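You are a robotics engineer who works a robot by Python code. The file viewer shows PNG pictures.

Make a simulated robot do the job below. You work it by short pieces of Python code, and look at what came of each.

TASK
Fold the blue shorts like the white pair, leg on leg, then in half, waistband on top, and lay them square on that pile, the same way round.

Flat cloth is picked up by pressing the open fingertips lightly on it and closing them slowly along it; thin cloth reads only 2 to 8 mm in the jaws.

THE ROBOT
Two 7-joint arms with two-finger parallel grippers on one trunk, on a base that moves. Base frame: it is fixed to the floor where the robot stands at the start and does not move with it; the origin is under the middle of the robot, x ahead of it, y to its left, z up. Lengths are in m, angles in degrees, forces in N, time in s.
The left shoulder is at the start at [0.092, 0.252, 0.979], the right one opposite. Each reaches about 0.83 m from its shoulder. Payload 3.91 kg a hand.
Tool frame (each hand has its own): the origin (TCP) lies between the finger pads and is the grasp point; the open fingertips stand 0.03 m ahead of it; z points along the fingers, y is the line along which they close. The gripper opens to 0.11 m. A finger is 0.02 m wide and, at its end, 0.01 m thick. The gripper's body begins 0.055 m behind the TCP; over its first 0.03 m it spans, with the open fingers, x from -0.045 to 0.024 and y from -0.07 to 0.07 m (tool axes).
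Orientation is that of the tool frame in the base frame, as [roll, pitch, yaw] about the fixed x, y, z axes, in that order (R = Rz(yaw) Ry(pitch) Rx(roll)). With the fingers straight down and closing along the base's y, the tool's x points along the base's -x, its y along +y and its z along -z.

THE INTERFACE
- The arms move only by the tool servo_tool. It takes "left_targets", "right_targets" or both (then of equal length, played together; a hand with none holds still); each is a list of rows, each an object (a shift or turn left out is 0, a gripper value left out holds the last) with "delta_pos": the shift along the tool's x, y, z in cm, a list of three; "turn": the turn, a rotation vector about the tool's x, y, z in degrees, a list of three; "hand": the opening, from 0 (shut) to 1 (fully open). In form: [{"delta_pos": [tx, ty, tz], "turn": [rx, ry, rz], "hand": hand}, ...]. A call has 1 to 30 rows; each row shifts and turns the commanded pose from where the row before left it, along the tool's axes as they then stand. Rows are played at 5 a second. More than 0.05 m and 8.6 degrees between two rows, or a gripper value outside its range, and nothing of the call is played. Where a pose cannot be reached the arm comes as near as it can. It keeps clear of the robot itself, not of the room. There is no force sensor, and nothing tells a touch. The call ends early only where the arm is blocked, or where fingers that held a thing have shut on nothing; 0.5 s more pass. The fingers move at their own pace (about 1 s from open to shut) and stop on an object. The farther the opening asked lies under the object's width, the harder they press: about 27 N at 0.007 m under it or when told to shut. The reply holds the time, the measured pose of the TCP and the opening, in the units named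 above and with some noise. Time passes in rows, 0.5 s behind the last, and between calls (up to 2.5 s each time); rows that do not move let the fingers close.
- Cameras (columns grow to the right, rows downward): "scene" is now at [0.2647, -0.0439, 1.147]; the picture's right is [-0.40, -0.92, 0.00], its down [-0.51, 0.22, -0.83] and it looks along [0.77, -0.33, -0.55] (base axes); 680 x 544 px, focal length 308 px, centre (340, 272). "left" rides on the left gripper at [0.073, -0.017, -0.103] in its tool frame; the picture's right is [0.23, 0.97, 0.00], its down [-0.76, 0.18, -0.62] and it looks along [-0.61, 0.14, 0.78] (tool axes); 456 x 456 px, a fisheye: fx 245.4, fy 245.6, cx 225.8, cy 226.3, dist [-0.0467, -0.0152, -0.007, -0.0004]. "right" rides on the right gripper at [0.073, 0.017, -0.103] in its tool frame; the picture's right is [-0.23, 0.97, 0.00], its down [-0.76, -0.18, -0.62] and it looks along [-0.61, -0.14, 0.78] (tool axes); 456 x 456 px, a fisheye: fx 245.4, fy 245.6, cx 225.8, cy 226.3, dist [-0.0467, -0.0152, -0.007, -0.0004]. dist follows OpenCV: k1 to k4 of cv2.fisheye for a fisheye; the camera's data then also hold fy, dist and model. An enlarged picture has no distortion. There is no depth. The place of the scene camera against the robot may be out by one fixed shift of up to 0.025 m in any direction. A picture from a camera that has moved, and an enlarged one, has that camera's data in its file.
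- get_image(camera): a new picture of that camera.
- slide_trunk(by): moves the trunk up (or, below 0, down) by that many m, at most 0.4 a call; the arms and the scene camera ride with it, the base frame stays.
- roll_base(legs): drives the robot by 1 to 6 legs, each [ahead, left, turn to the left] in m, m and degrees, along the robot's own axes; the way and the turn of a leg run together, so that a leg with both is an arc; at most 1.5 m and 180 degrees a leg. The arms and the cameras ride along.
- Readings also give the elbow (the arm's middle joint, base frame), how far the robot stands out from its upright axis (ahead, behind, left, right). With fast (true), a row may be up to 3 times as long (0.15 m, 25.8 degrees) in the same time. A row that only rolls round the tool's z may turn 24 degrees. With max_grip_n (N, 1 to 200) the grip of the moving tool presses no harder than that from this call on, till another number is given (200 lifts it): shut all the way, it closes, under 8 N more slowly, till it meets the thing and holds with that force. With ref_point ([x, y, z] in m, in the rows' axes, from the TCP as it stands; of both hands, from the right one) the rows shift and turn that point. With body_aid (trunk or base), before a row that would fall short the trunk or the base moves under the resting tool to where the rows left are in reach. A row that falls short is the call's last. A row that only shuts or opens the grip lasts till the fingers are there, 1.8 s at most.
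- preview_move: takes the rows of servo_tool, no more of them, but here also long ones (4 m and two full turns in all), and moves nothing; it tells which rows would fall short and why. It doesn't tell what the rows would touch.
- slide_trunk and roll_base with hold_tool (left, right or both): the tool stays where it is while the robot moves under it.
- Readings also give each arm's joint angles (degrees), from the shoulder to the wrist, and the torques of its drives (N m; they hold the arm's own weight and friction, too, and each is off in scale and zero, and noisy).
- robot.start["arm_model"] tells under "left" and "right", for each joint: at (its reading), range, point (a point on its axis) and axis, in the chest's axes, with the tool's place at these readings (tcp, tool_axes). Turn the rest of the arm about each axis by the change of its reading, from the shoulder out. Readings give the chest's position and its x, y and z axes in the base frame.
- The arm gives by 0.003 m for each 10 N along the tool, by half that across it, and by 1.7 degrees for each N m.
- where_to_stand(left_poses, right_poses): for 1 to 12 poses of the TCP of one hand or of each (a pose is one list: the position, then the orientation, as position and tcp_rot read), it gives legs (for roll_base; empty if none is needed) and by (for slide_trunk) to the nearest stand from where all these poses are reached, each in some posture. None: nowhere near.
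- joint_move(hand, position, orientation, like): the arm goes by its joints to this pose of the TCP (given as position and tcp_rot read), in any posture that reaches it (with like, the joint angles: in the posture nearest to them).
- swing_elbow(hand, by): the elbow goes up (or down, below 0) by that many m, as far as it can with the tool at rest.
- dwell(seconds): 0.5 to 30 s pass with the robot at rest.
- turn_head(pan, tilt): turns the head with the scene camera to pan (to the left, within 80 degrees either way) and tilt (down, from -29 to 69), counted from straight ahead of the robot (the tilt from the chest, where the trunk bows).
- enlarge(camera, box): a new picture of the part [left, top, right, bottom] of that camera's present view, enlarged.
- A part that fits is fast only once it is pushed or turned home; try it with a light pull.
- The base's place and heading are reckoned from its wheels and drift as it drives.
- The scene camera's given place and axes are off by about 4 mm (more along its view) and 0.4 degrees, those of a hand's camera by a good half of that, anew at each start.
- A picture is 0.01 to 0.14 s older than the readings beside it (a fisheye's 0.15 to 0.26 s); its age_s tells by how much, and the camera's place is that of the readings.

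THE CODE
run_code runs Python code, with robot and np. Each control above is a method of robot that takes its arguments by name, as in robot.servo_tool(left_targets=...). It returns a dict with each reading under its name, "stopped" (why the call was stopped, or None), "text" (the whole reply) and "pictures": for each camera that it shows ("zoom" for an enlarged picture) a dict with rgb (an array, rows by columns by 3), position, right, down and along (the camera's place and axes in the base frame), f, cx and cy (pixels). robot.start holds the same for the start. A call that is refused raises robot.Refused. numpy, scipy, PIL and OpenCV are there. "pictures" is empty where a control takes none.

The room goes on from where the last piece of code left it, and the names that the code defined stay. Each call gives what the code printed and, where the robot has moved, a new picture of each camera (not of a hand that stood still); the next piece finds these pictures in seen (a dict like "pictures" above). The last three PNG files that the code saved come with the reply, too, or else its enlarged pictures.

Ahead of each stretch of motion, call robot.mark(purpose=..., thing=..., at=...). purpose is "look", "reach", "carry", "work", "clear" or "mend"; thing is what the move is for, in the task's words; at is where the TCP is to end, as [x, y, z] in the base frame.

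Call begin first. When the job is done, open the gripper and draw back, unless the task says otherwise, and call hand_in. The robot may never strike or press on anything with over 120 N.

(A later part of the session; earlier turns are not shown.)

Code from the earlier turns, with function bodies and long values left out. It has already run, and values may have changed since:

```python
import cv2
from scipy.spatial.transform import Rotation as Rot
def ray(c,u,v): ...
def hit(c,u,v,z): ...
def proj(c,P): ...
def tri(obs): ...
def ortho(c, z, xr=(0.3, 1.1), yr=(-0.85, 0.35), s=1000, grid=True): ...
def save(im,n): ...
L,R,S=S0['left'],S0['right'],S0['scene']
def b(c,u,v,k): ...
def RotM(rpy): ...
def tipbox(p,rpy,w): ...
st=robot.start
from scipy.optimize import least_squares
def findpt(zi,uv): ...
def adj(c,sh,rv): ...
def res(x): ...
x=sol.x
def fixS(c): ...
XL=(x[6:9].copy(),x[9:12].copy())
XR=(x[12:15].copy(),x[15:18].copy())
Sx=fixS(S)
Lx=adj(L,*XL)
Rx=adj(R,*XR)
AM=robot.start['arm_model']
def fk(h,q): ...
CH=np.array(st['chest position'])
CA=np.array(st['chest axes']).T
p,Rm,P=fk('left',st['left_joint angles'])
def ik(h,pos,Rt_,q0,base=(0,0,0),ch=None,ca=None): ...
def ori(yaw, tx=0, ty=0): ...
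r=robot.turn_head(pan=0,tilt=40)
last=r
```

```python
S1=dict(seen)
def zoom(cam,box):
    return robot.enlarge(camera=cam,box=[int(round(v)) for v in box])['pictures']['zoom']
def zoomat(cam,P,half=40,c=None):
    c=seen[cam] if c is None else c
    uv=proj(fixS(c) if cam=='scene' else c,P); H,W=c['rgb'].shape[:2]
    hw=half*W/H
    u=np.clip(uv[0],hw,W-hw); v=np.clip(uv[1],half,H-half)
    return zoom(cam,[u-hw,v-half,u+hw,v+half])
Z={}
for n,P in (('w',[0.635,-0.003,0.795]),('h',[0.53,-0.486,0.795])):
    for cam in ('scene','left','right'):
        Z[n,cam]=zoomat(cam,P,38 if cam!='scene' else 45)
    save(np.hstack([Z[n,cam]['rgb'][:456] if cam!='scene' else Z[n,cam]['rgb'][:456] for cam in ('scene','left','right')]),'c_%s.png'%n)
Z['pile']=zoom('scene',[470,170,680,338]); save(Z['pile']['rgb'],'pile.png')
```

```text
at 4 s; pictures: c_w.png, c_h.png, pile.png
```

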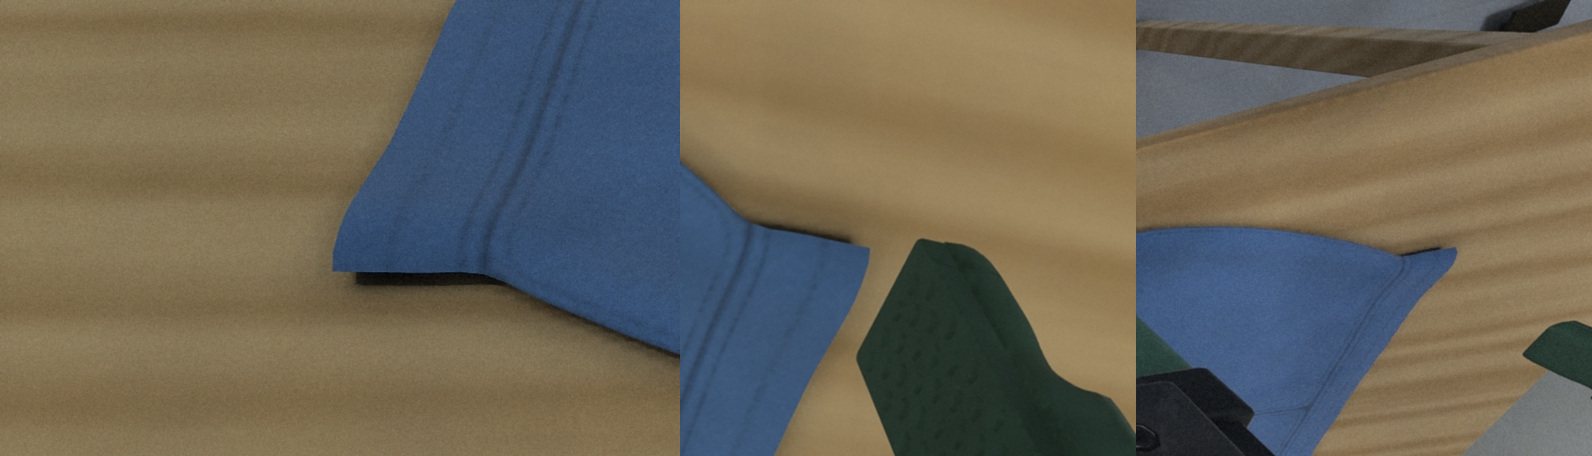

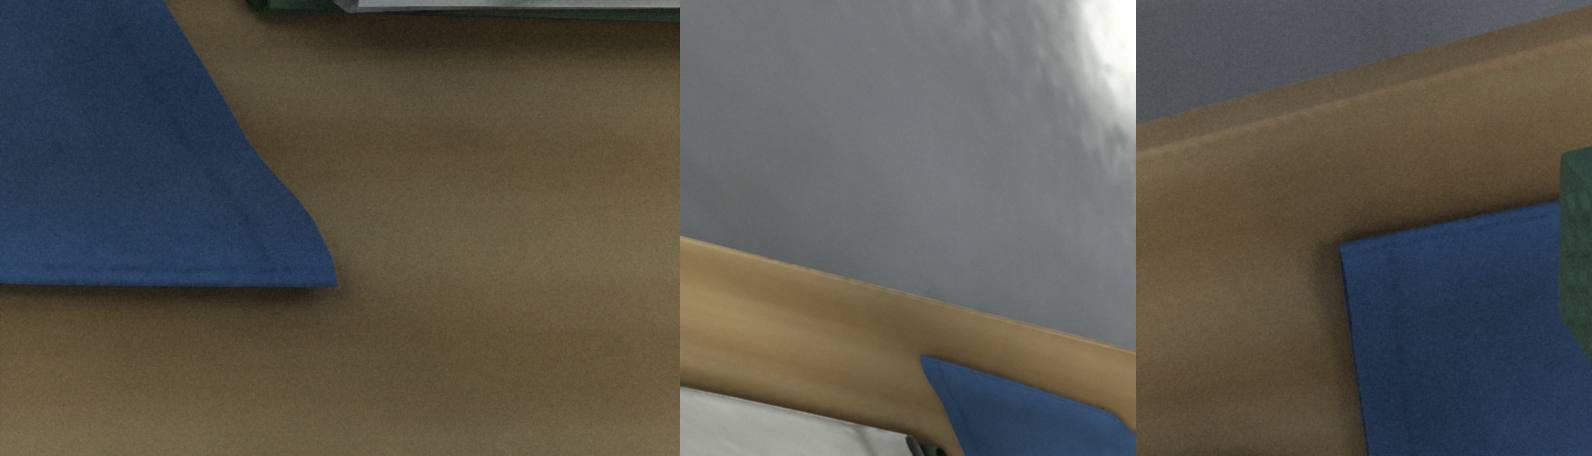

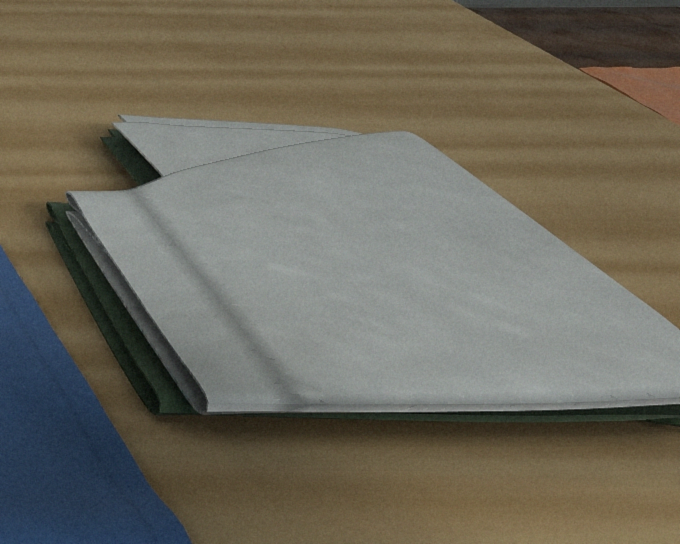

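```python
def fixH(c,h,X=None):
    return c
ow=[(fixS(Z['w','scene']),333,270),(Z['w','left'],870-680,248),(Z['w','right'],1457-1136,248)]
oh=[(fixS(Z['h','scene']),337,288),(Z['h','left'],920-680,355),(Z['h','right'],1340-1136,245)]
for o in (ow,oh):
    print(tri(o)); print('  hands',tri(o[1:]))
    print('  at z',[hit(c,u,v,0.796).round(4) for c,u,v in o])
CH=np.array(last['chest position']); CA=np.array(last['chest axes']).T
qR,e,el=ik('right',[0.55,-0.465,0.89],ori(90),np.array([135,45,-100,100,100,-88,-50.])); print(qR.round(),e,el)
q0=np.array(last['right_joint angles'])
for s in np.linspace(0,1,9):
    p,Rm,P=fk('right',q0+(qR-q0)*s); print((CH+CA@p).round(3),(CA@Rm)[:,2].round(2),(CH+CA@P[3]).round(2))
q=qR
for P,tx,bx in (([0.55,-0.465,0.82],0,0),([0.45,-0.45,0.9],0,0),([0.37,-0.44,0.99],0,0),([0.6,-0.44,1.1],0,0),([0.92,-0.44,0.82],-20,0.33)):
    q,e,el=ik('right',P,ori(90,tx),q,base=(bx,0,0)); print(P,q.round(),round(e,1),el.round(2))
save(ortho(fixS(S1['scene']),0.795,xr=(0.4,1.2),yr=(-1.0,0.3)),'ortho.png')
```

```text
(array([ 0.6363871 , -0.00362203,  0.79632652]), [array([11.1, -2.4]), array([11.5, -2.1]), array([-1.4,  0.5])])
  hands (array([ 0.6341171 , -0.00884381,  0.8007721 ]), [array([ 2.5, -4.1]), array([-0.9,  1.6])])
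  at z [array([ 6.358e-01, -7.000e-04,  7.960e-01]), array([ 0.6381, -0.0067,  0.796 ]), array([ 0.6363, -0.0023,  0.796 ])]
(array([ 0.53053583, -0.48775923,  0.79503299]), [array([  8.5, -16.8]), array([ 5.3, -3.2]), array([-2.9,  3.8])])
  hands (array([ 0.53064101, -0.48785707,  0.79927453]), [array([ 0.9, -3.3]), array([-0.9, 10.1])])
  at z [array([ 0.5252, -0.4828,  0.796 ]), array([ 0.5343, -0.4931,  0.796 ]), array([ 0.529 , -0.4868,  0.796 ])]
[144.  46. -97.  97. 103. -94. -40.] 0.0003250628026803223 [ 0.33202805 -0.68147926  1.05085397]
[ 0.407 -0.551  1.065] [-0.01  0.   -1.  ] [ 0.15 -0.71  1.2 ]
[ 0.395 -0.631  1.05 ] [ 0.07  0.12 -0.99] [ 0.1  -0.75  1.15]
[ 0.39  -0.679  1.01 ] [ 0.12  0.26 -0.96] [ 0.08 -0.78  1.09]
[ 0.403 -0.69   0.958] [ 0.12  0.38 -0.92] [ 0.09 -0.79  1.03]
[ 0.433 -0.665  0.911] [ 0.08  0.47 -0.88] [ 0.13 -0.79  0.98]
[ 0.47  -0.614  0.882] [ 0.01  0.49 -0.87] [ 0.18 -0.78  0.96]
[ 0.504 -0.552  0.871] [-0.05  0.42 -0.91] [ 0.24 -0.76  0.96]
[ 0.529 -0.498  0.875] [-0.06  0.25 -0.97] [ 0.3  -0.72  0.99]
[ 0.55  -0.465  0.89 ] [ 0.  0. -1.] [ 0.33 -0.68  1.05]
[0.55, -0.465, 0.82] [ 138.   47. -100.  100.   97.  -87.  -39.] 0.0 [ 0.33 -0.69  1.02]
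[0.45, -0.45, 0.9] [148.  54. -95. 119. 107. -95. -25.] 0.0 [ 0.29 -0.71  1.06]
[0.37, -0.44, 0.99] [ 161.   56.  -88.  126.  124. -102.  -16.] 0.0 [ 0.27 -0.72  1.1 ]
[0.6, -0.44, 1.1] [ 162.   24.  -99.   55.  114. -113.  -57.] 0.0 [ 0.35 -0.57  1.16]
[0.92, -0.44, 0.82] [ 138.   29. -106.   68.  115.  -99.  -53.] 0.0 [ 0.72 -0.6   1.03]
at 4 s; pictures: ortho.png
```

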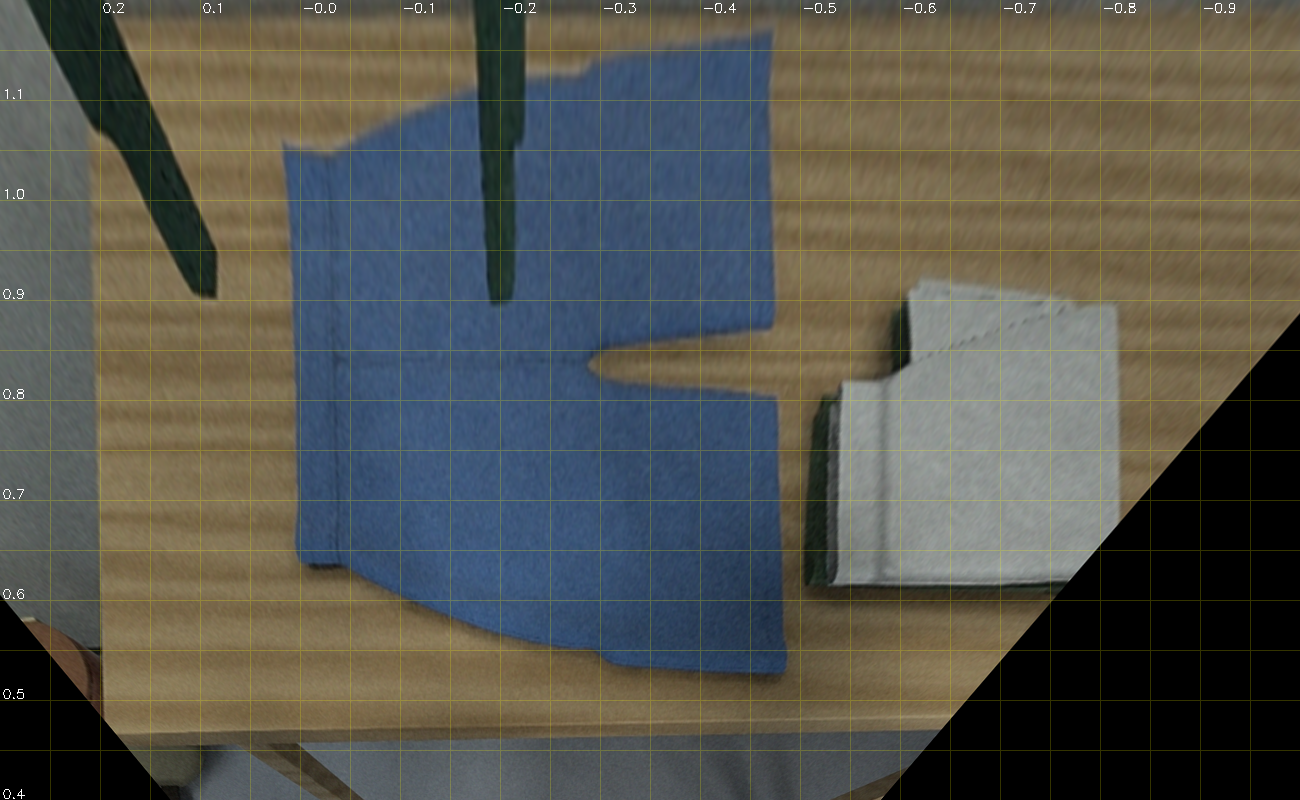

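```python
from scipy.spatial.transform import Slerp
def rpy(Rm): return [float(a) for a in Rot.from_matrix(Rm).as_euler('xyz',degrees=True)]
CMD={}
def sync(r,hs=('left','right')):
    for h in hs: CMD[h]=(np.array(r[h+'_position'],float),RotM(r[h+'_tcp_rot']))
def mkrows(h,poses):
    p,Rm=CMD[h]; rows=[]
    for q in poses:
        P,Rn=np.array(q[0],float),q[1]
        row={'delta_pos':[float(v) for v in Rm.T@(P-p)*100],'turn':[float(v) for v in np.degrees(Rot.from_matrix(Rm.T@Rn).as_rotvec())]}
        if len(q)>2 and q[2] is not None: row['hand']=float(np.clip(q[2]/0.11,0,1))
        rows.append(row); p,Rm=P,Rn
    return rows
def ease(n):
    s=np.arange(1,n+1)/n; return 0.5*s+0.5*(3*s**2-2*s**3)
def line(a,bp,n,w0=None,w1=None,via=None,e=True):
    S_=ease(n) if e else np.arange(1,n+1)/n
    sl=Slerp([0,1],Rot.from_matrix([a[1],bp[1]])); out=[]
    A=np.array(a[0],float);B=np.array(bp[0],float)
    for s in S_:
        s=min(s,1.0)
        P=A+(B-A)*s if via is None else (1-s)**2*A+2*s*(1-s)*np.array(via)+s*s*B
        out.append((P,sl(s).as_matrix(),None if w1 is None else w0+(w1-w0)*s))
    return out
def brief(r):
    print('t',r['time'],'stopped',r['stopped'])
    for h in ('left','right'):
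        d=(np.array(r[h+'_position'])-CMD[h][0])*1000 if h in CMD else None
        print(h,r[h+'_position'],r[h+'_tcp_rot'],'w',r[h+'_gripper_width'],'err mm',None if d is None else d.round(1),'\n   q',r[h+'_joint angles'],'tq',r[h+'_joint torques'])
    print('base',r['robot x, y, heading'],'chest',r['chest position'])
def kw(left,right):
    k={}
    if left: k['left_targets']=mkrows('left',left)
    if right: k['right_targets']=mkrows('right',right)
    return k
def prev(left=None,right=None): print(robot.preview_move(**kw(left,right))['text'])
def go(left=None,right=None,show=True,**opt):
    global last
    r=robot.servo_tool(**kw(left,right),**opt); last=r
    if left: CMD['left']=(np.array(left[-1][0],float),left[-1][1])
    if right: CMD['right']=(np.array(right[-1][0],float),right[-1][1])
    if show or r['stopped']: brief(r)
    if r['stopped']: print(r['text'])
    return r
robot.mark(purpose='reach',thing='blue shorts, near hem corner and near waistband corner',at=[0.55,-0.466,0.87])
qR,e,el=ik('right',[0.545,-0.466,0.93],ori(90),qR)
last=robot.joint_move(hand='right',position=[0.545,-0.466,0.93],orientation=rpy(ori(90)),like=[float(v) for v in qR])
sync(last); brief(last)
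P1r=robot.get_image(camera='right')['pictures']['right']; Z1r=zoomat('right',[0.53,-0.486,0.795],50,c=P1r)
pl=line(CMD['left'],([0.654,-0.024,0.865],ori(-90,3)),14,0.11,0.046,via=[0.63,-0.04,0.98])
pr=line(CMD['right'],([0.549,-0.466,0.865],ori(90,3)),14,0.11,0.046)
prev(pl,pr)
```

```text
t 9.2 stopped None
left [0.5396, -0.1535, 1.0292] [-179.5, 0.1, 179.8] w 0.1099 err mm [0. 0. 0.] 
   q [156.1, 15.5, -91.0, 75.9, 116.1, -102.6, 63.4] tq [18.72, 0.72, 7.01, -2.26, 0.18, -0.11, 0.06]
right [0.5449, -0.4661, 0.9298] [179.9, 0.0, -89.9] w 0.1099 err mm [0. 0. 0.] 
   q [145.5, 45.8, -91.5, 95.6, 104.2, -100.4, -39.6] tq [16.15, -1.88, 7.44, -2.17, 0.09, -0.07, -0.03]
base [-0.001, -0.2072, -0.3] chest [0.0777, -0.2087, 0.9895]
every row is in reach
at 9 s; pictures: scene, right, 026_zoom.png
```

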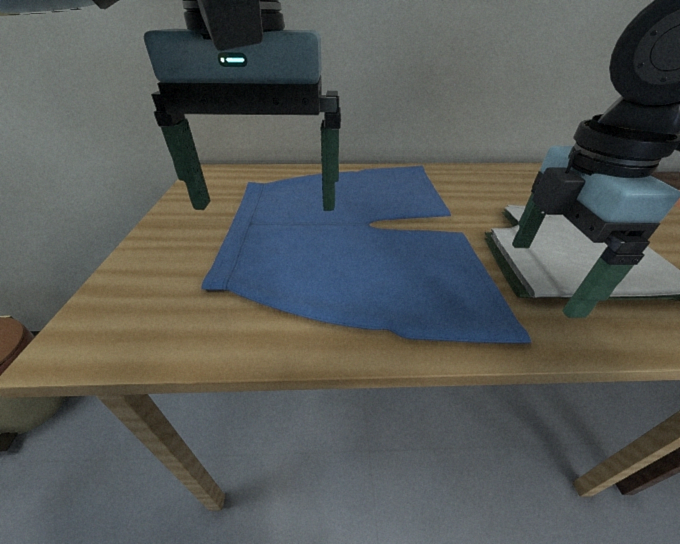

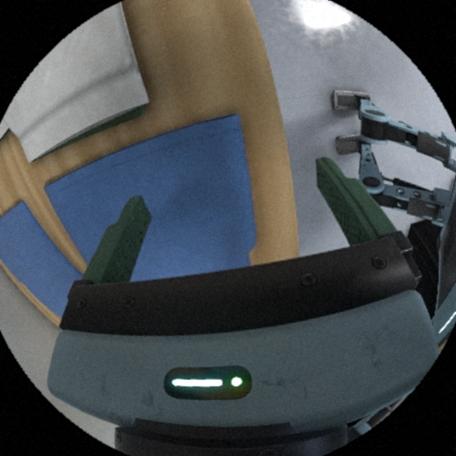

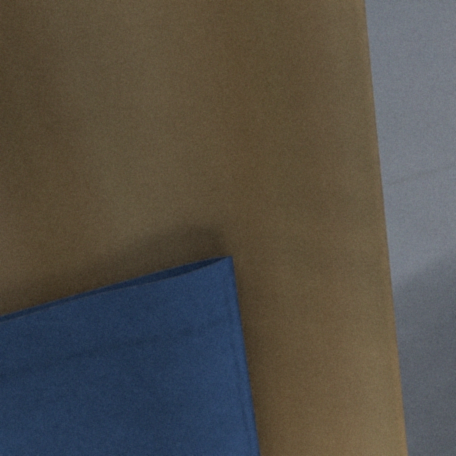

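```python
S2=dict(seen)
r=go(pl,pr)
Z2l=zoomat('left',[0.636,-0.006,0.797],55,c=r['pictures']['left']); Z2r=zoomat('right',[0.53,-0.486,0.797],55,c=r['pictures']['right'])
S3=r['pictures']
save(np.hstack([Z2l['rgb'],Z2r['rgb']]),'z.png')
```

```text
t 12.7 stopped None
left [0.6537, -0.0238, 0.8654] [177.0, 0.2, 90.2] w 0.0451 err mm [-0.3  0.2  0.4] 
   q [137.4, 27.0, -93.9, 70.2, 96.5, -91.7, -46.5] tq [20.48, -0.09, 7.62, -0.46, 0.0, 0.04, 0.14]
right [0.5499, -0.4662, 0.866] [-176.8, 0.0, -90.2] w 0.0459 err mm [ 0.9 -0.2  1. ] 
   q [139.2, 48.3, -92.7, 101.0, 96.6, -92.8, -37.5] tq [15.33, -1.79, 7.39, -1.52, -0.08, 0.06, -0.09]
base [-0.001, -0.2072, -0.3] chest [0.0778, -0.2087, 0.9877]
Traceback (most recent call last):
  File "code12", line 4, in <module>
    Z2l=zoomat('left',[0.636,-0.006,0.797],55,c=r['pictures']['left']); Z2r=zoomat('right',[0.53,-0.486,0.797],55,c=r['pictures']['right'])
                                                ~~~~~~~~~~~~~^^^^^^^^
KeyError: 'left'
at 13 s; pictures: scene, right, left
```

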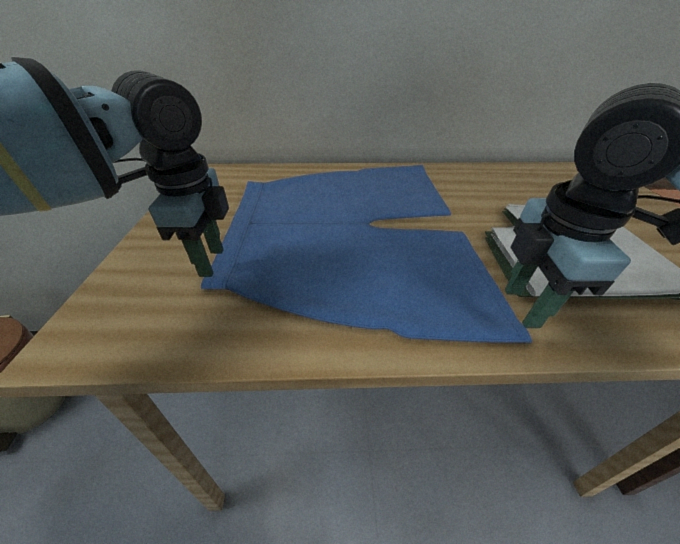

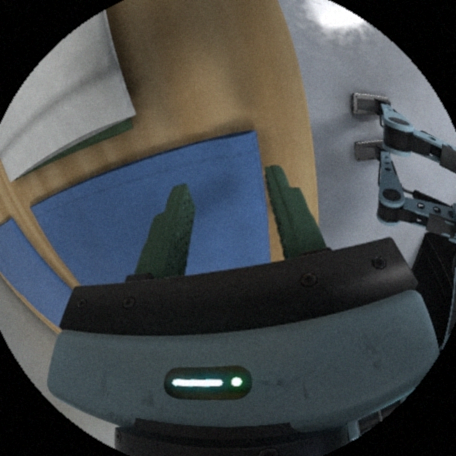

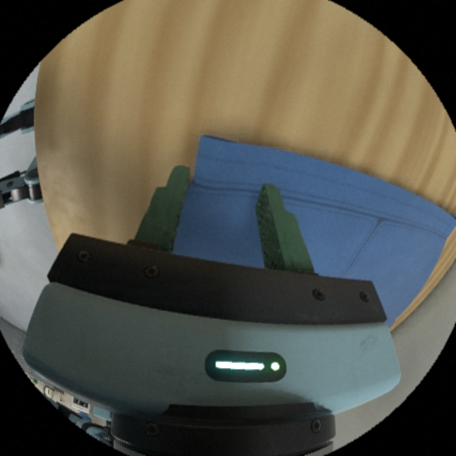

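```python
S3=dict(seen)
Z2l=zoomat('left',[0.645,-0.01,0.797],55); Z2r=zoomat('right',[0.535,-0.48,0.797],55)
Z2sl=zoomat('scene',[0.645,-0.02,0.82],45); Z2sr=zoomat('scene',[0.54,-0.47,0.82],45)
save(np.hstack([Z2l['rgb'],Z2r['rgb']]),'z.png')
o=[]
for z in (Z2sl,Z2sr):
    im=z['rgb'].copy()
    for h in ('left','right'):
        for q in tipbox(np.array(last[h+'_position']),last[h+'_tcp_rot'],last[h+'_gripper_width']):
            uv=proj(fixS(z),q)
            if np.abs(uv).max()<3000: cv2.polylines(im,[uv.round().astype(np.int32)],True,(255,0,0),1)
    o.append(im)
save(np.hstack(o),'z2.png')
```

```text
at 13 s; pictures: z.png, z2.png
```

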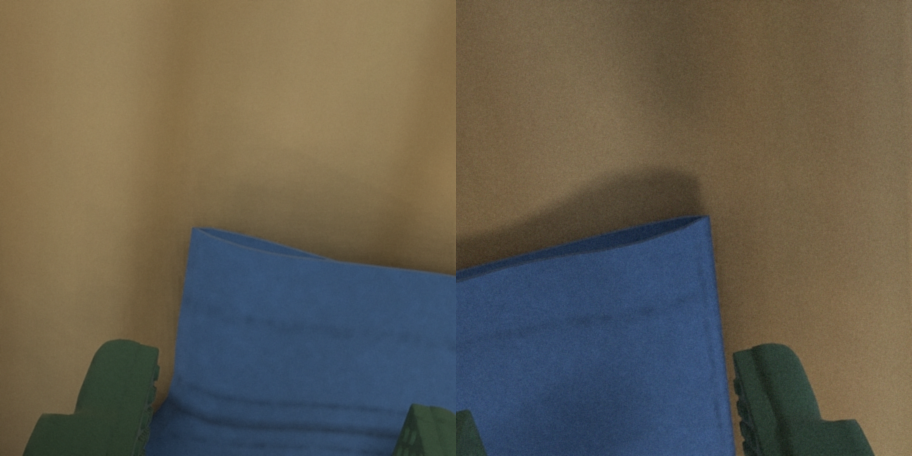

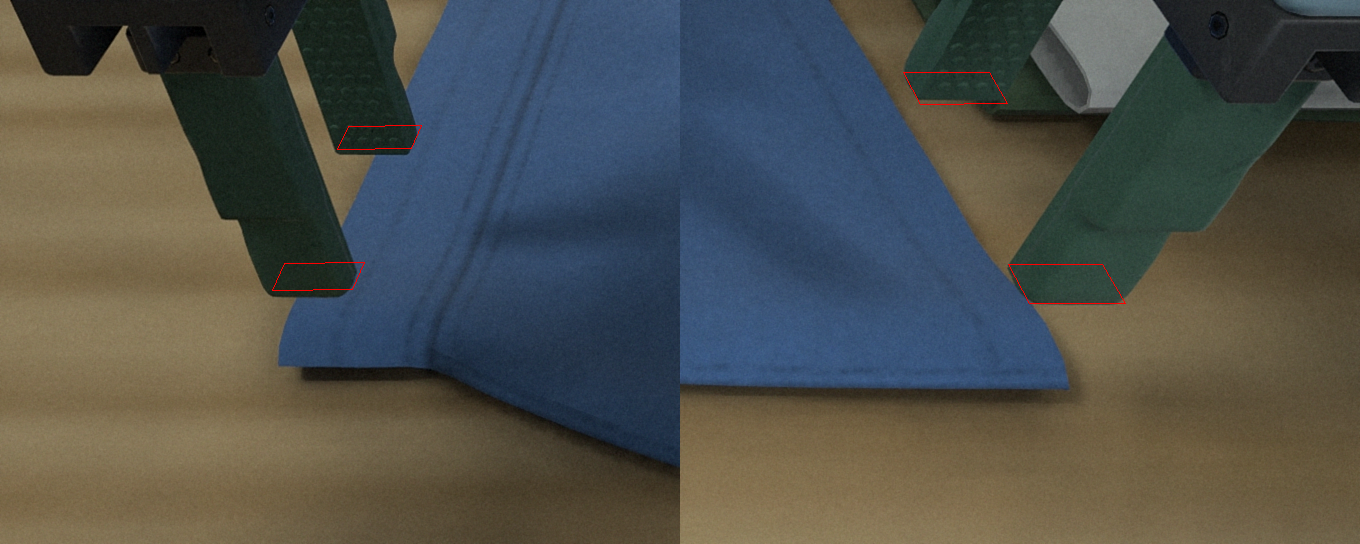

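```python
print('waist',tri([(Z2l,192.5,227),(fixS(Z2sl),279,366)]))
print('waist L only',tri([(Z2l,192.5,227),(Z['w','left'],190,248),b(L,427,421,2.5)]))
print('band end',tri([(Z2l,169,396),(fixS(Z2sl),434,369)]))
print('hem',tri([(Z2r,708-456,215),(fixS(Z2sr),1069-680,389)]))
print('hem R only',tri([(Z2r,708-456,215),(Z1r,232,256),(Z['h','right'],204,245),b(R,406,490,2.5)]))
print('hem R only2',tri([(Z2r,708-456,215),(Z1r,232,256)]))
for z,n in ((Z2l,'left'),(Z2r,'right')):
    for q in tipbox(np.array(last[n+'_position']),last[n+'_tcp_rot'],last[n+'_gripper_width']): print(n,proj(z,q).round().tolist())
```

```text
waist (array([ 0.63392976, -0.0037061 ,  0.79914036]), [array([-5. , -8.9]), array([ 6. , -4.4])])
waist L only (array([ 0.6361148 , -0.0071543 ,  0.79720418]), [array([3.3, 7.5]), array([ 2.1, -3.6]), array([0.5, 0.2])])
band end (array([ 0.63507644, -0.04340304,  0.79674766]), [array([-4. , -6.3]), array([ 4.5, -4.5])])
hem (array([ 0.52696437, -0.48572423,  0.79321973]), [array([-2.7,  3. ]), array([3.1, 2.8])])
hem R only (array([ 0.52676463, -0.4871929 ,  0.79719601]), [array([-1.9,  1.6]), array([-0.4,  1.7]), array([-1.1, -4.4]), array([-0.2,  0.5])])
hem R only2 (array([ 0.52648217, -0.48797224,  0.79901325]), [array([-0.7,  0.2]), array([ 0.4, -0. ])])
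left [[148.0, 440.0], [163.0, 342.0], [105.0, 330.0], [94.0, 429.0]]
left [[379.0, 486.0], [412.0, 396.0], [465.0, 407.0], [428.0, 495.0]]
right [[43.0, 492.0], [9.0, 403.0], [-42.0, 414.0], [-5.0, 501.0]]
right [[274.0, 446.0], [259.0, 350.0], [316.0, 338.0], [327.0, 436.0]]
at 13 s; pictures: none, as the robot has not moved
```

```python
robot.mark(purpose='reach',thing='blue shorts, near side seam',at=[0.545,-0.467,0.821])
pl=line(CMD['left'],([0.6525,-0.023,0.8225],ori(-90,3)),6)
pr=line(CMD['right'],([0.5445,-0.467,0.8225],ori(90,3)),6)
r=go(pl,pr)
def look2(n='z.png',half=60):
    zl=zoom('left',[228-half-10,178-half,228+half-10,178+half]); zr=zoom('right',[228-half+10,178-half,228+half+10,178+half])
    save(np.hstack([zl['rgb'],zr['rgb']]),n); return zl,zr
look2()
c=robot.get_image(camera='scene')['pictures']['scene']
a=zoomat('scene',[0.645,-0.02,0.80],40,c=c); bb=zoomat('scene',[0.54,-0.47,0.80],40,c=c); save(np.hstack([a['rgb'],bb['rgb']]),'z2.png')
```

```text
t 14.3 stopped None
left [0.6523, -0.0224, 0.8244] [176.8, 0.2, 90.3] w 0.0455 err mm [-0.2  0.6  1.9] 
   q [133.0, 28.1, -94.6, 72.4, 93.6, -87.7, -45.3] tq [18.65, -0.39, 6.32, 0.68, 0.31, -0.16, 0.09]
right [0.5447, -0.4666, 0.8231] [-176.8, 0.0, -90.1] w 0.0459 err mm [0.2 0.4 0.6] 
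   q [134.9, 49.4, -95.0, 103.4, 92.8, -88.0, -36.4] tq [15.29, -0.76, 7.47, -0.96, -0.08, 0.03, -0.06]
base [-0.001, -0.2072, -0.3] chest [0.0767, -0.2089, 0.9914]
at 14 s; pictures: scene, right, left, z.png, z2.png
```

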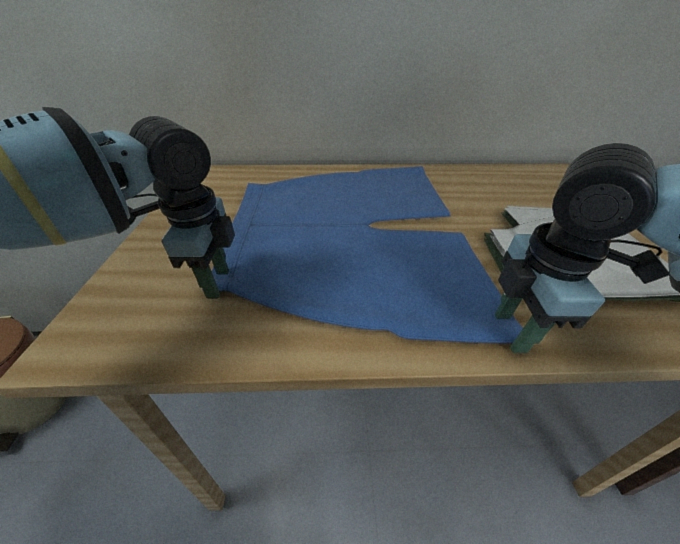

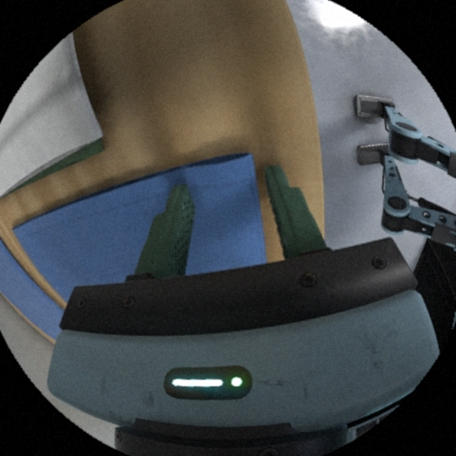

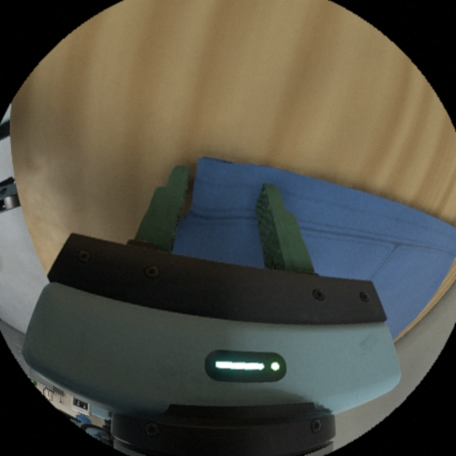

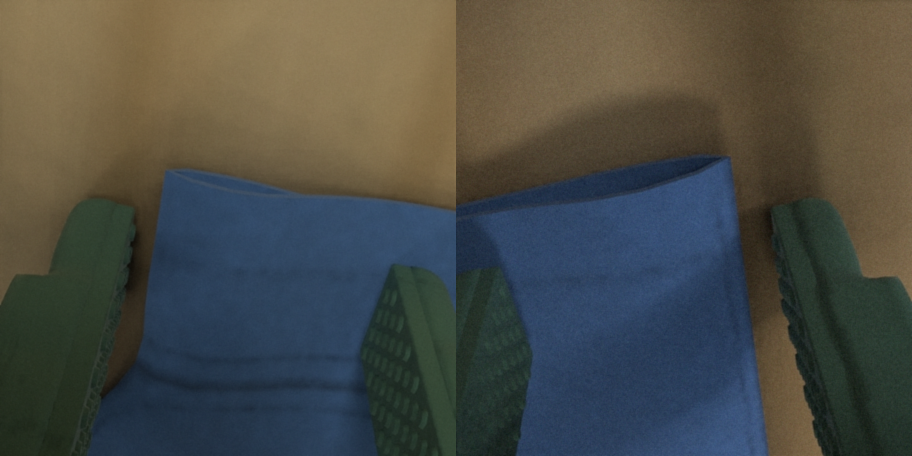

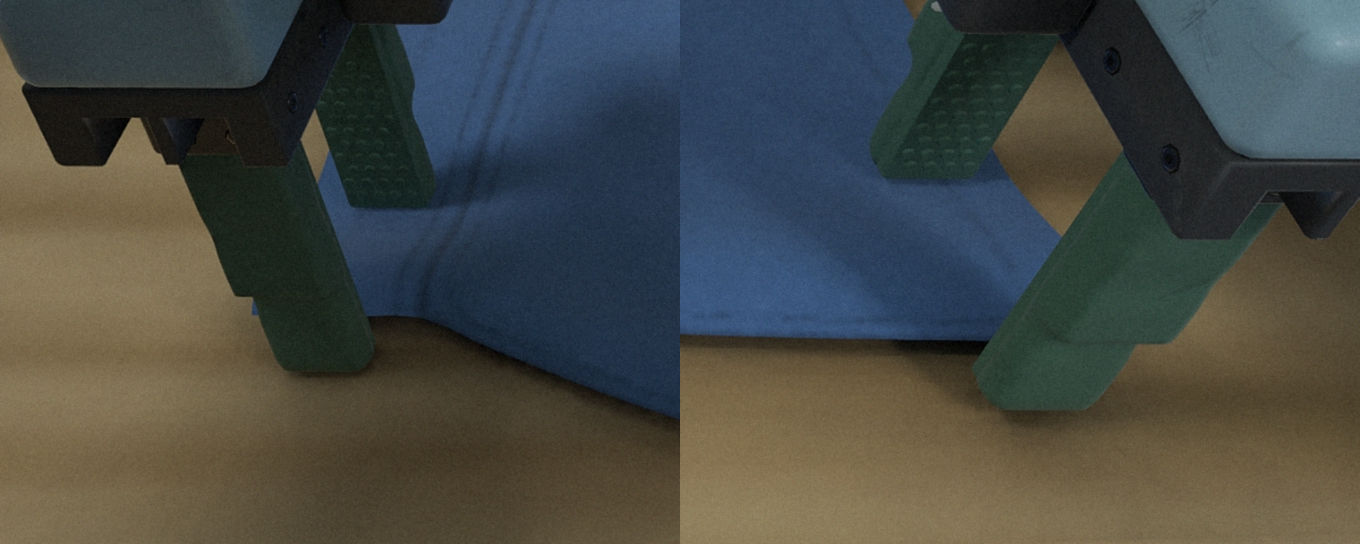

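```python
robot.mark(purpose='reach',thing='blue shorts, near side seam',at=[0.545,-0.467,0.82])
PL=CMD['left']; PR=(np.array([0.5445,-0.467,0.8195]),ori(90,3))
r=go([(PL[0],PL[1],0.046)]*2,[(PR[0],PR[1],0.046)]*2)
ws=[0.042,0.038,0.034,0.030,0.026,0.022,0.018,0.014,0.0,0.0]
r=go([(PL[0],PL[1],w) for w in ws],[(PR[0],PR[1],w) for w in ws])
look2()
a=zoomat('scene',[0.645,-0.02,0.80],40,c=c); bb=zoomat('scene',[0.54,-0.47,0.80],40,c=c); save(np.hstack([a['rgb'],bb['rgb']]),'z2.png')
```

```text
t 14.7 stopped None
left [0.6523, -0.0224, 0.8244] [176.7, 0.2, 90.3] w 0.0455 err mm [-0.2  0.6  1.9] 
   q [133.1, 28.1, -94.6, 72.4, 93.5, -87.6, -45.2] tq [18.95, -0.43, 6.23, 0.72, 0.33, -0.15, 0.08]
right [0.5444, -0.4665, 0.8201] [-176.8, 0.0, -90.2] w 0.0459 err mm [-0.1  0.5  0.6] 
   q [134.6, 49.5, -95.1, 103.5, 92.6, -87.7, -36.3] tq [15.44, -0.69, 7.43, -0.94, -0.08, 0.06, -0.06]
base [-0.001, -0.2072, -0.3] chest [0.0767, -0.2089, 0.9914]
t 23.6 stopped None
left [0.6524, -0.0234, 0.8266] [176.7, 0.3, 89.8] w 0.0081 err mm [-0.1 -0.4  4.1] 
   q [133.0, 28.0, -94.2, 72.2, 93.6, -87.8, -45.8] tq [16.85, 0.16, 4.87, 0.23, 0.16, -0.66, 0.07]
right [0.5454, -0.4667, 0.8242] [-176.5, 0.3, -90.1] w 0.0026 err mm [0.9 0.3 4.7] 
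   q [134.8, 49.6, -94.7, 103.4, 92.7, -87.8, -36.6] tq [12.22, -0.98, 4.88, -0.54, 0.35, -0.41, -0.05]
base [-0.001, -0.2072, -0.3] chest [0.0763, -0.2089, 0.9914]
at 24 s; pictures: scene, right, left, z.png, z2.png
```

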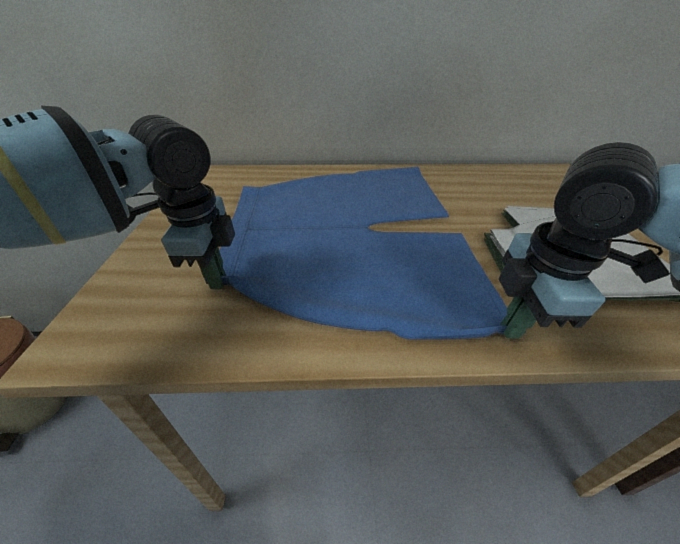

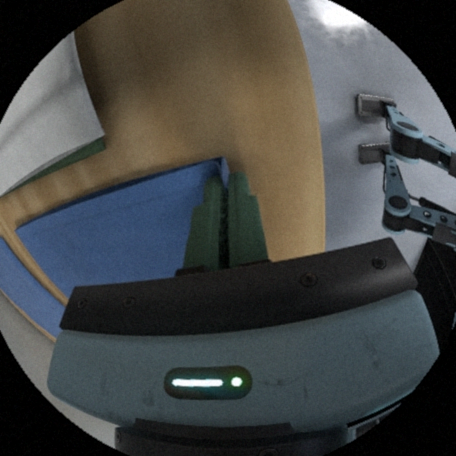

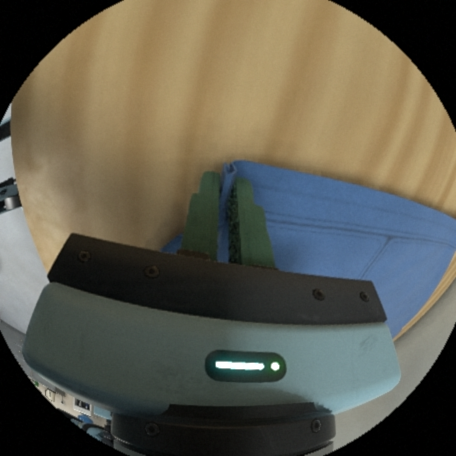

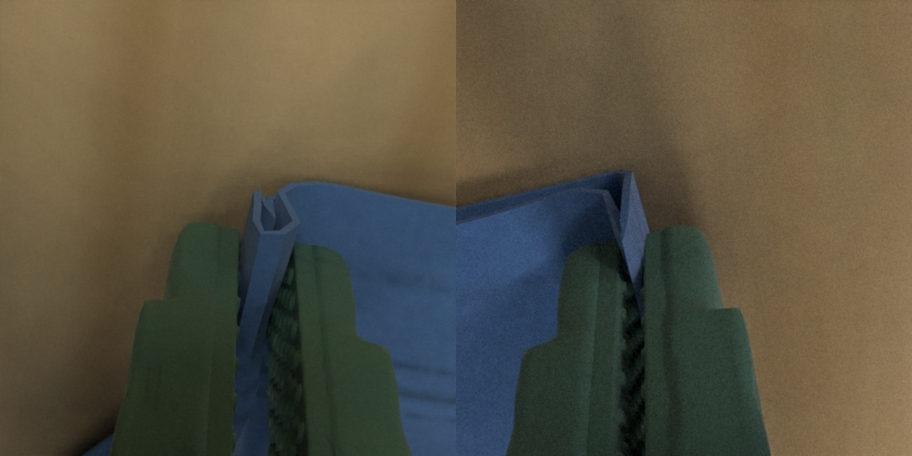

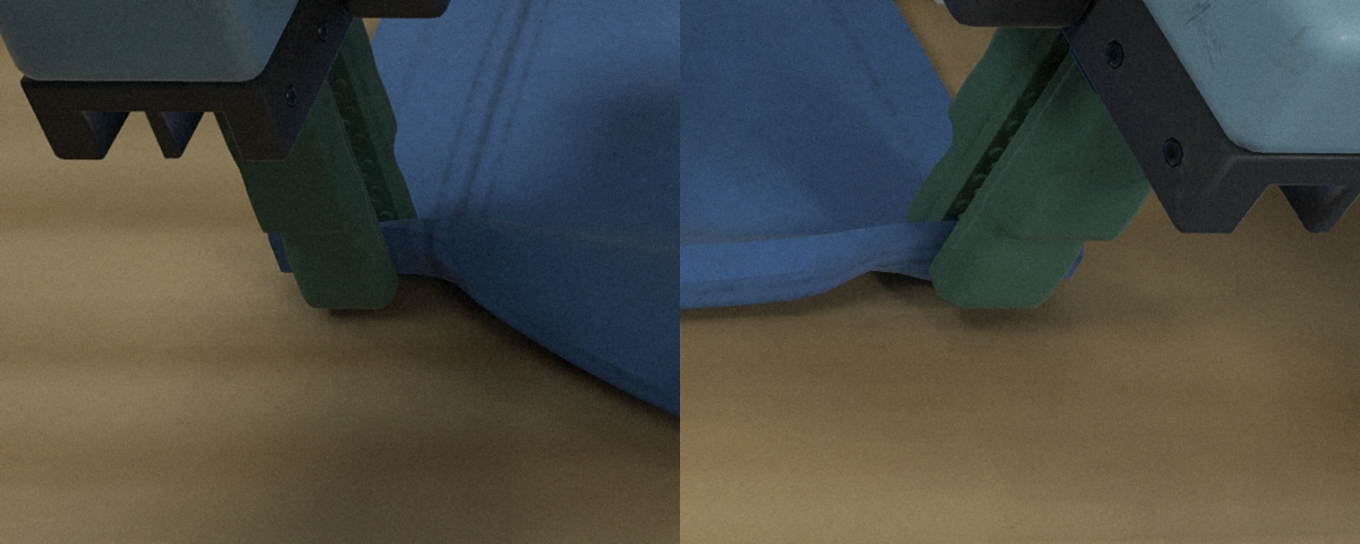

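```python
ZT=0.792
def tippose(tip,Rm): return (np.array(tip,float)-0.03*Rm[:,2],Rm)
def dragpose(s):
    th=np.radians(30)*(1-(1-s)**2); xc=0.82-0.222*s**1.3; dy=0.04*s**1.3
    l=tippose([xc-0.166*np.cos(th),-0.023+dy,0.796+0.166*np.sin(th)],ori(-90,3))
    r=tippose([xc-0.274*np.cos(th),-0.467+dy,0.794+0.274*np.sin(th)],ori(90,3))
    return l,r
ss=[0.03,0.08,0.14,0.21,0.28,0.34]
robot.mark(purpose='work',thing='blue shorts: draw near for the leg-on-leg fold',at=[float(v) for v in dragpose(1)[1][0]])
r=go([dragpose(s)[0] for s in ss],[dragpose(s)[1] for s in ss])
look2()
```

```text
t 25.6 stopped None
left [0.6047, -0.0131, 0.8745] [177.0, 0.2, 90.2] w 0.0048 err mm [-0.3  0.1  0.2] 
   q [137.8, 34.9, -92.0, 85.6, 96.5, -92.9, -38.7] tq [19.09, 0.07, 7.99, -0.63, -0.15, -0.24, 0.06]
right [0.5018, -0.4573, 0.9037] [-176.9, 0.3, -90.1] w 0.0026 err mm [ 0.1 -0.1 -0.1] 
   q [143.1, 51.5, -90.4, 110.2, 101.3, -96.2, -30.9] tq [13.83, -2.32, 6.94, -2.12, -0.15, -0.22, -0.08]
base [-0.001, -0.2072, -0.3] chest [0.077, -0.2088, 0.9912]
at 26 s; pictures: scene, right, left, z.png
```

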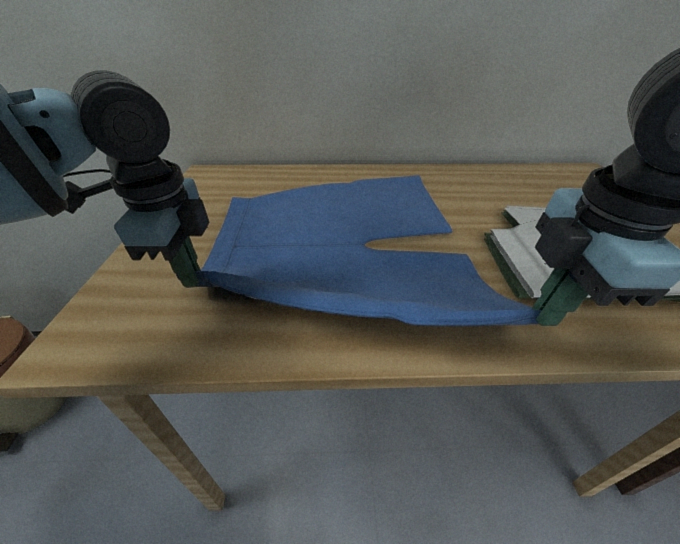

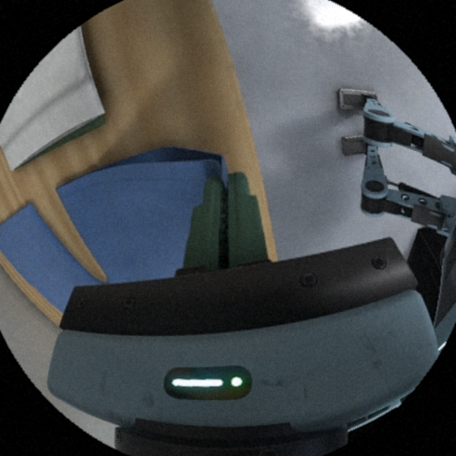

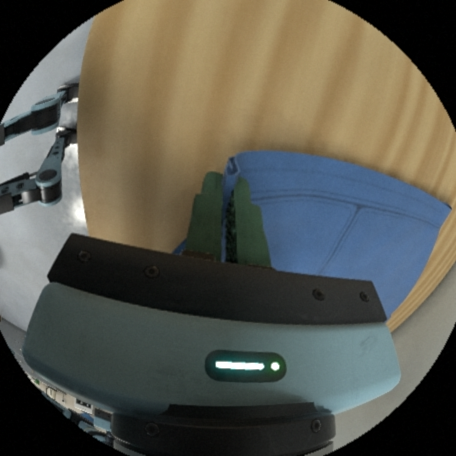

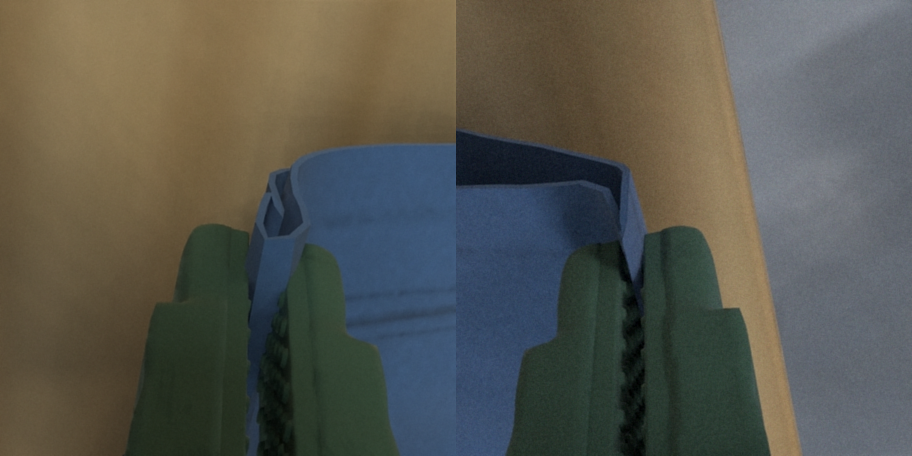

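```python
ss=0.34+0.66*ease(14)
r=go([dragpose(s)[0] for s in ss],[dragpose(s)[1] for s in ss])
c=robot.get_image(camera='scene')['pictures']['scene']
save(ortho(fixS(c),0.795,xr=(0.35,1.1),yr=(-0.9,0.25)),'ortho.png')
look2()
```

```text
t 29.1 stopped None
left [0.4522, 0.0174, 0.909] [177.0, 0.2, 90.2] w 0.0048 err mm [-0.5  0.4  0. ] 
   q [144.8, 53.4, -88.7, 120.9, 104.6, -96.5, -21.0] tq [13.86, -1.52, 7.11, -1.18, -0.08, -0.28, 0.01]
right [0.359, -0.427, 0.961] [-176.9, 0.3, -90.1] w 0.0026 err mm [-0.1  0.   0. ] 
   q [154.6, 55.7, -83.1, 133.1, 119.1, -99.4, -9.4] tq [10.28, -2.76, 5.02, -4.16, -0.06, -0.34, -0.09]
base [-0.001, -0.2072, -0.3] chest [0.0772, -0.2088, 0.9908]
at 29 s; pictures: scene, right, left, ortho.png, z.png
```

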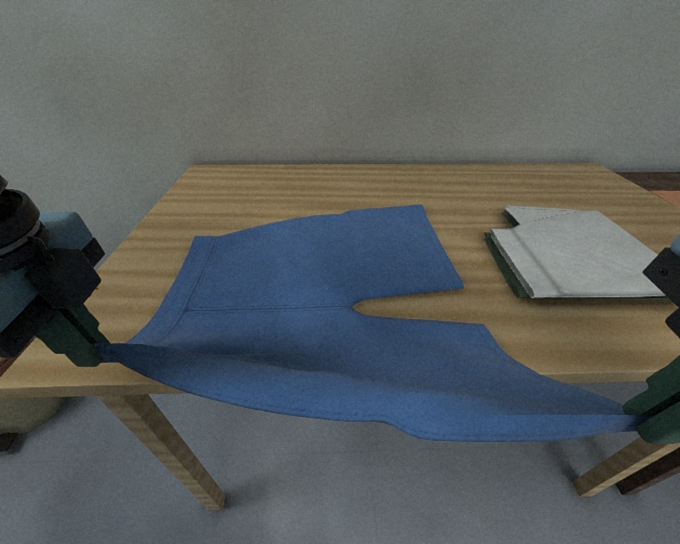

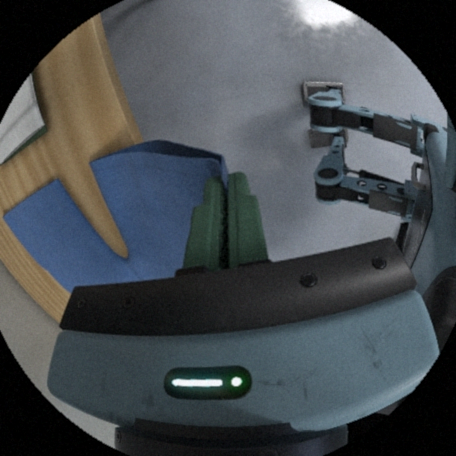

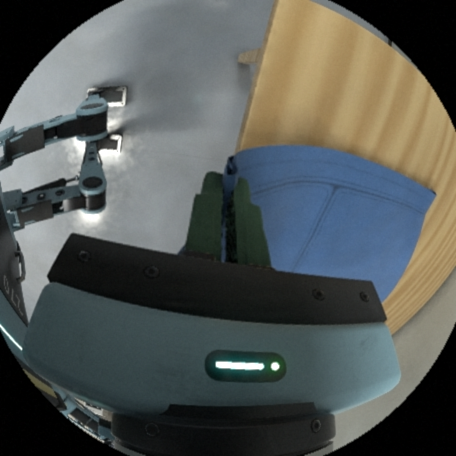

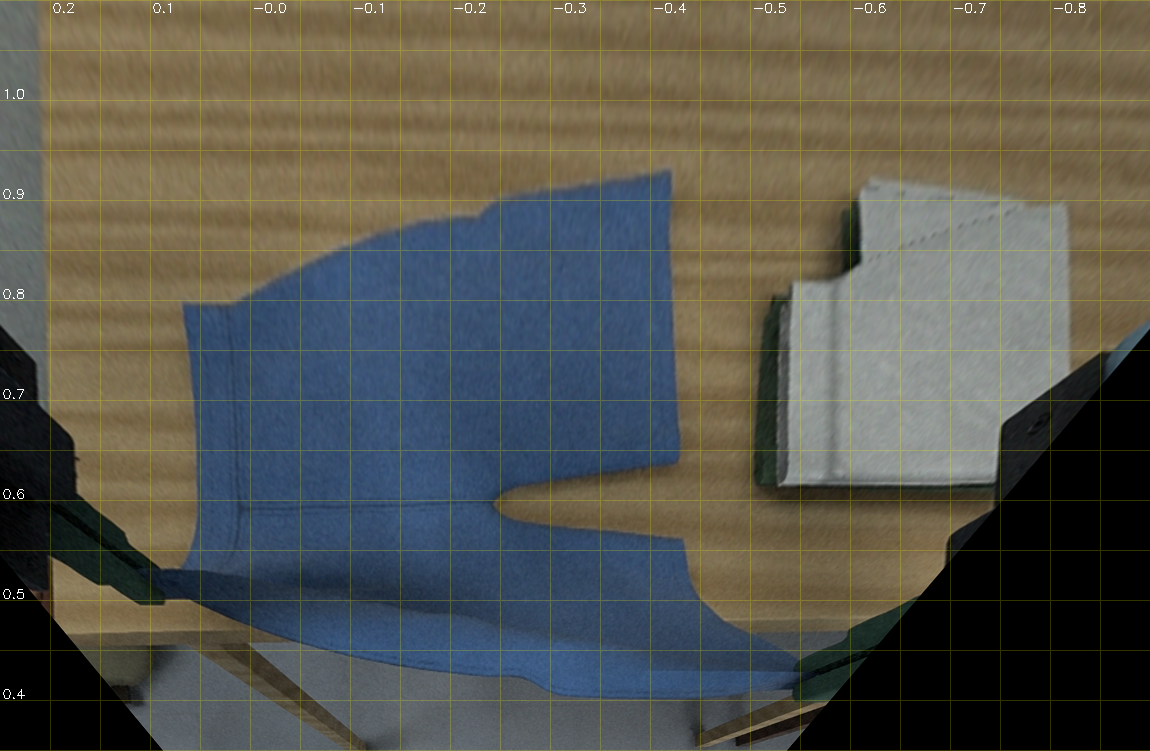

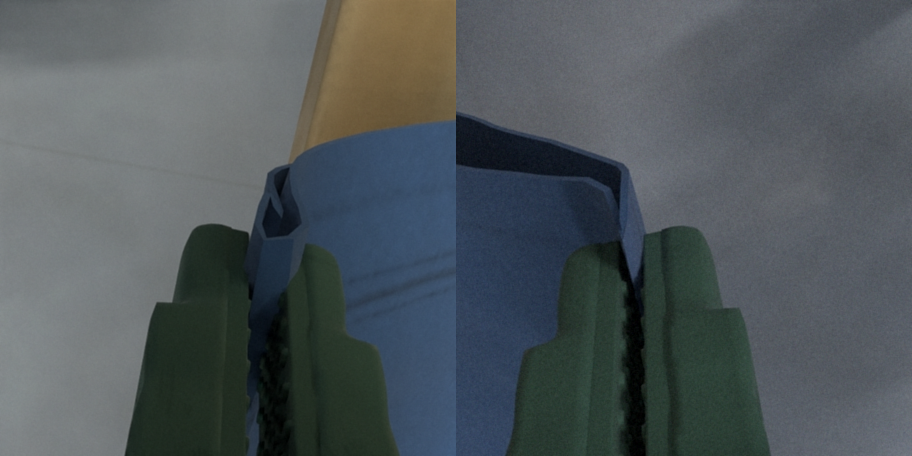

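```python
robot.mark(purpose='work',thing='blue shorts: fold leg on leg',at=[0.89,-0.402,0.83])
pl=line(CMD['left'],tippose([0.480,0.022,0.796+0.108],ori(-90,0)),8)
pr=line(CMD['right'],tippose([0.480,-0.421,0.796+0.214],ori(90,0)),8,via=[0.41,-0.425,1.02])
r=go(pl,pr)
last=robot.roll_base(legs=[[0.235,0.010,0.0]]); sync(last); brief(last)
last=robot.turn_head(pan=0,tilt=58)
c=robot.get_image(camera='scene')['pictures']['scene']
save(ortho(fixS(c),0.797,xr=(0.4,1.1),yr=(-0.9,0.25)),'ortho.png')
```

```text
t 31.6 stopped None
left [0.4794, 0.022, 0.9342] [179.7, 0.1, 90.2] w 0.0048 err mm [-0.6  0.   0.2] 
   q [145.7, 50.1, -87.7, 111.4, 107.3, -100.7, -26.3] tq [15.46, -2.21, 7.32, -1.55, 0.05, -0.4, 0.04]
right [0.4803, -0.4206, 1.0406] [180.0, 0.0, -90.1] w 0.0026 err mm [0.3 0.4 0.6] 
   q [155.0, 41.3, -83.5, 98.3, 116.0, -110.7, -27.2] tq [14.55, -1.62, 6.54, -2.82, -0.05, -0.14, 0.0]
base [-0.001, -0.2072, -0.3] chest [0.0769, -0.2089, 0.9913]
t 33.9 stopped None
left [0.7109, 0.0272, 0.9341] [-180.0, 0.1, 89.9] w 0.0048 err mm [0. 0. 0.] 
   q [145.6, 50.0, -87.7, 111.1, 107.6, -100.9, -26.4] tq [15.4, -1.78, 7.43, -1.4, 0.06, -0.23, 0.04]
right [0.709, -0.4157, 1.0403] [-180.0, 0.0, -90.4] w 0.0026 err mm [0. 0. 0.] 
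   q [155.0, 41.4, -83.5, 98.4, 116.0, -110.7, -27.2] tq [14.4, -2.7, 6.4, -3.38, 0.0, -0.27, -0.11]
base [0.2313, -0.1957, -0.8] chest [0.307, -0.2015, 0.9914]
at 35 s; pictures: scene, right, left, ortho.png
```

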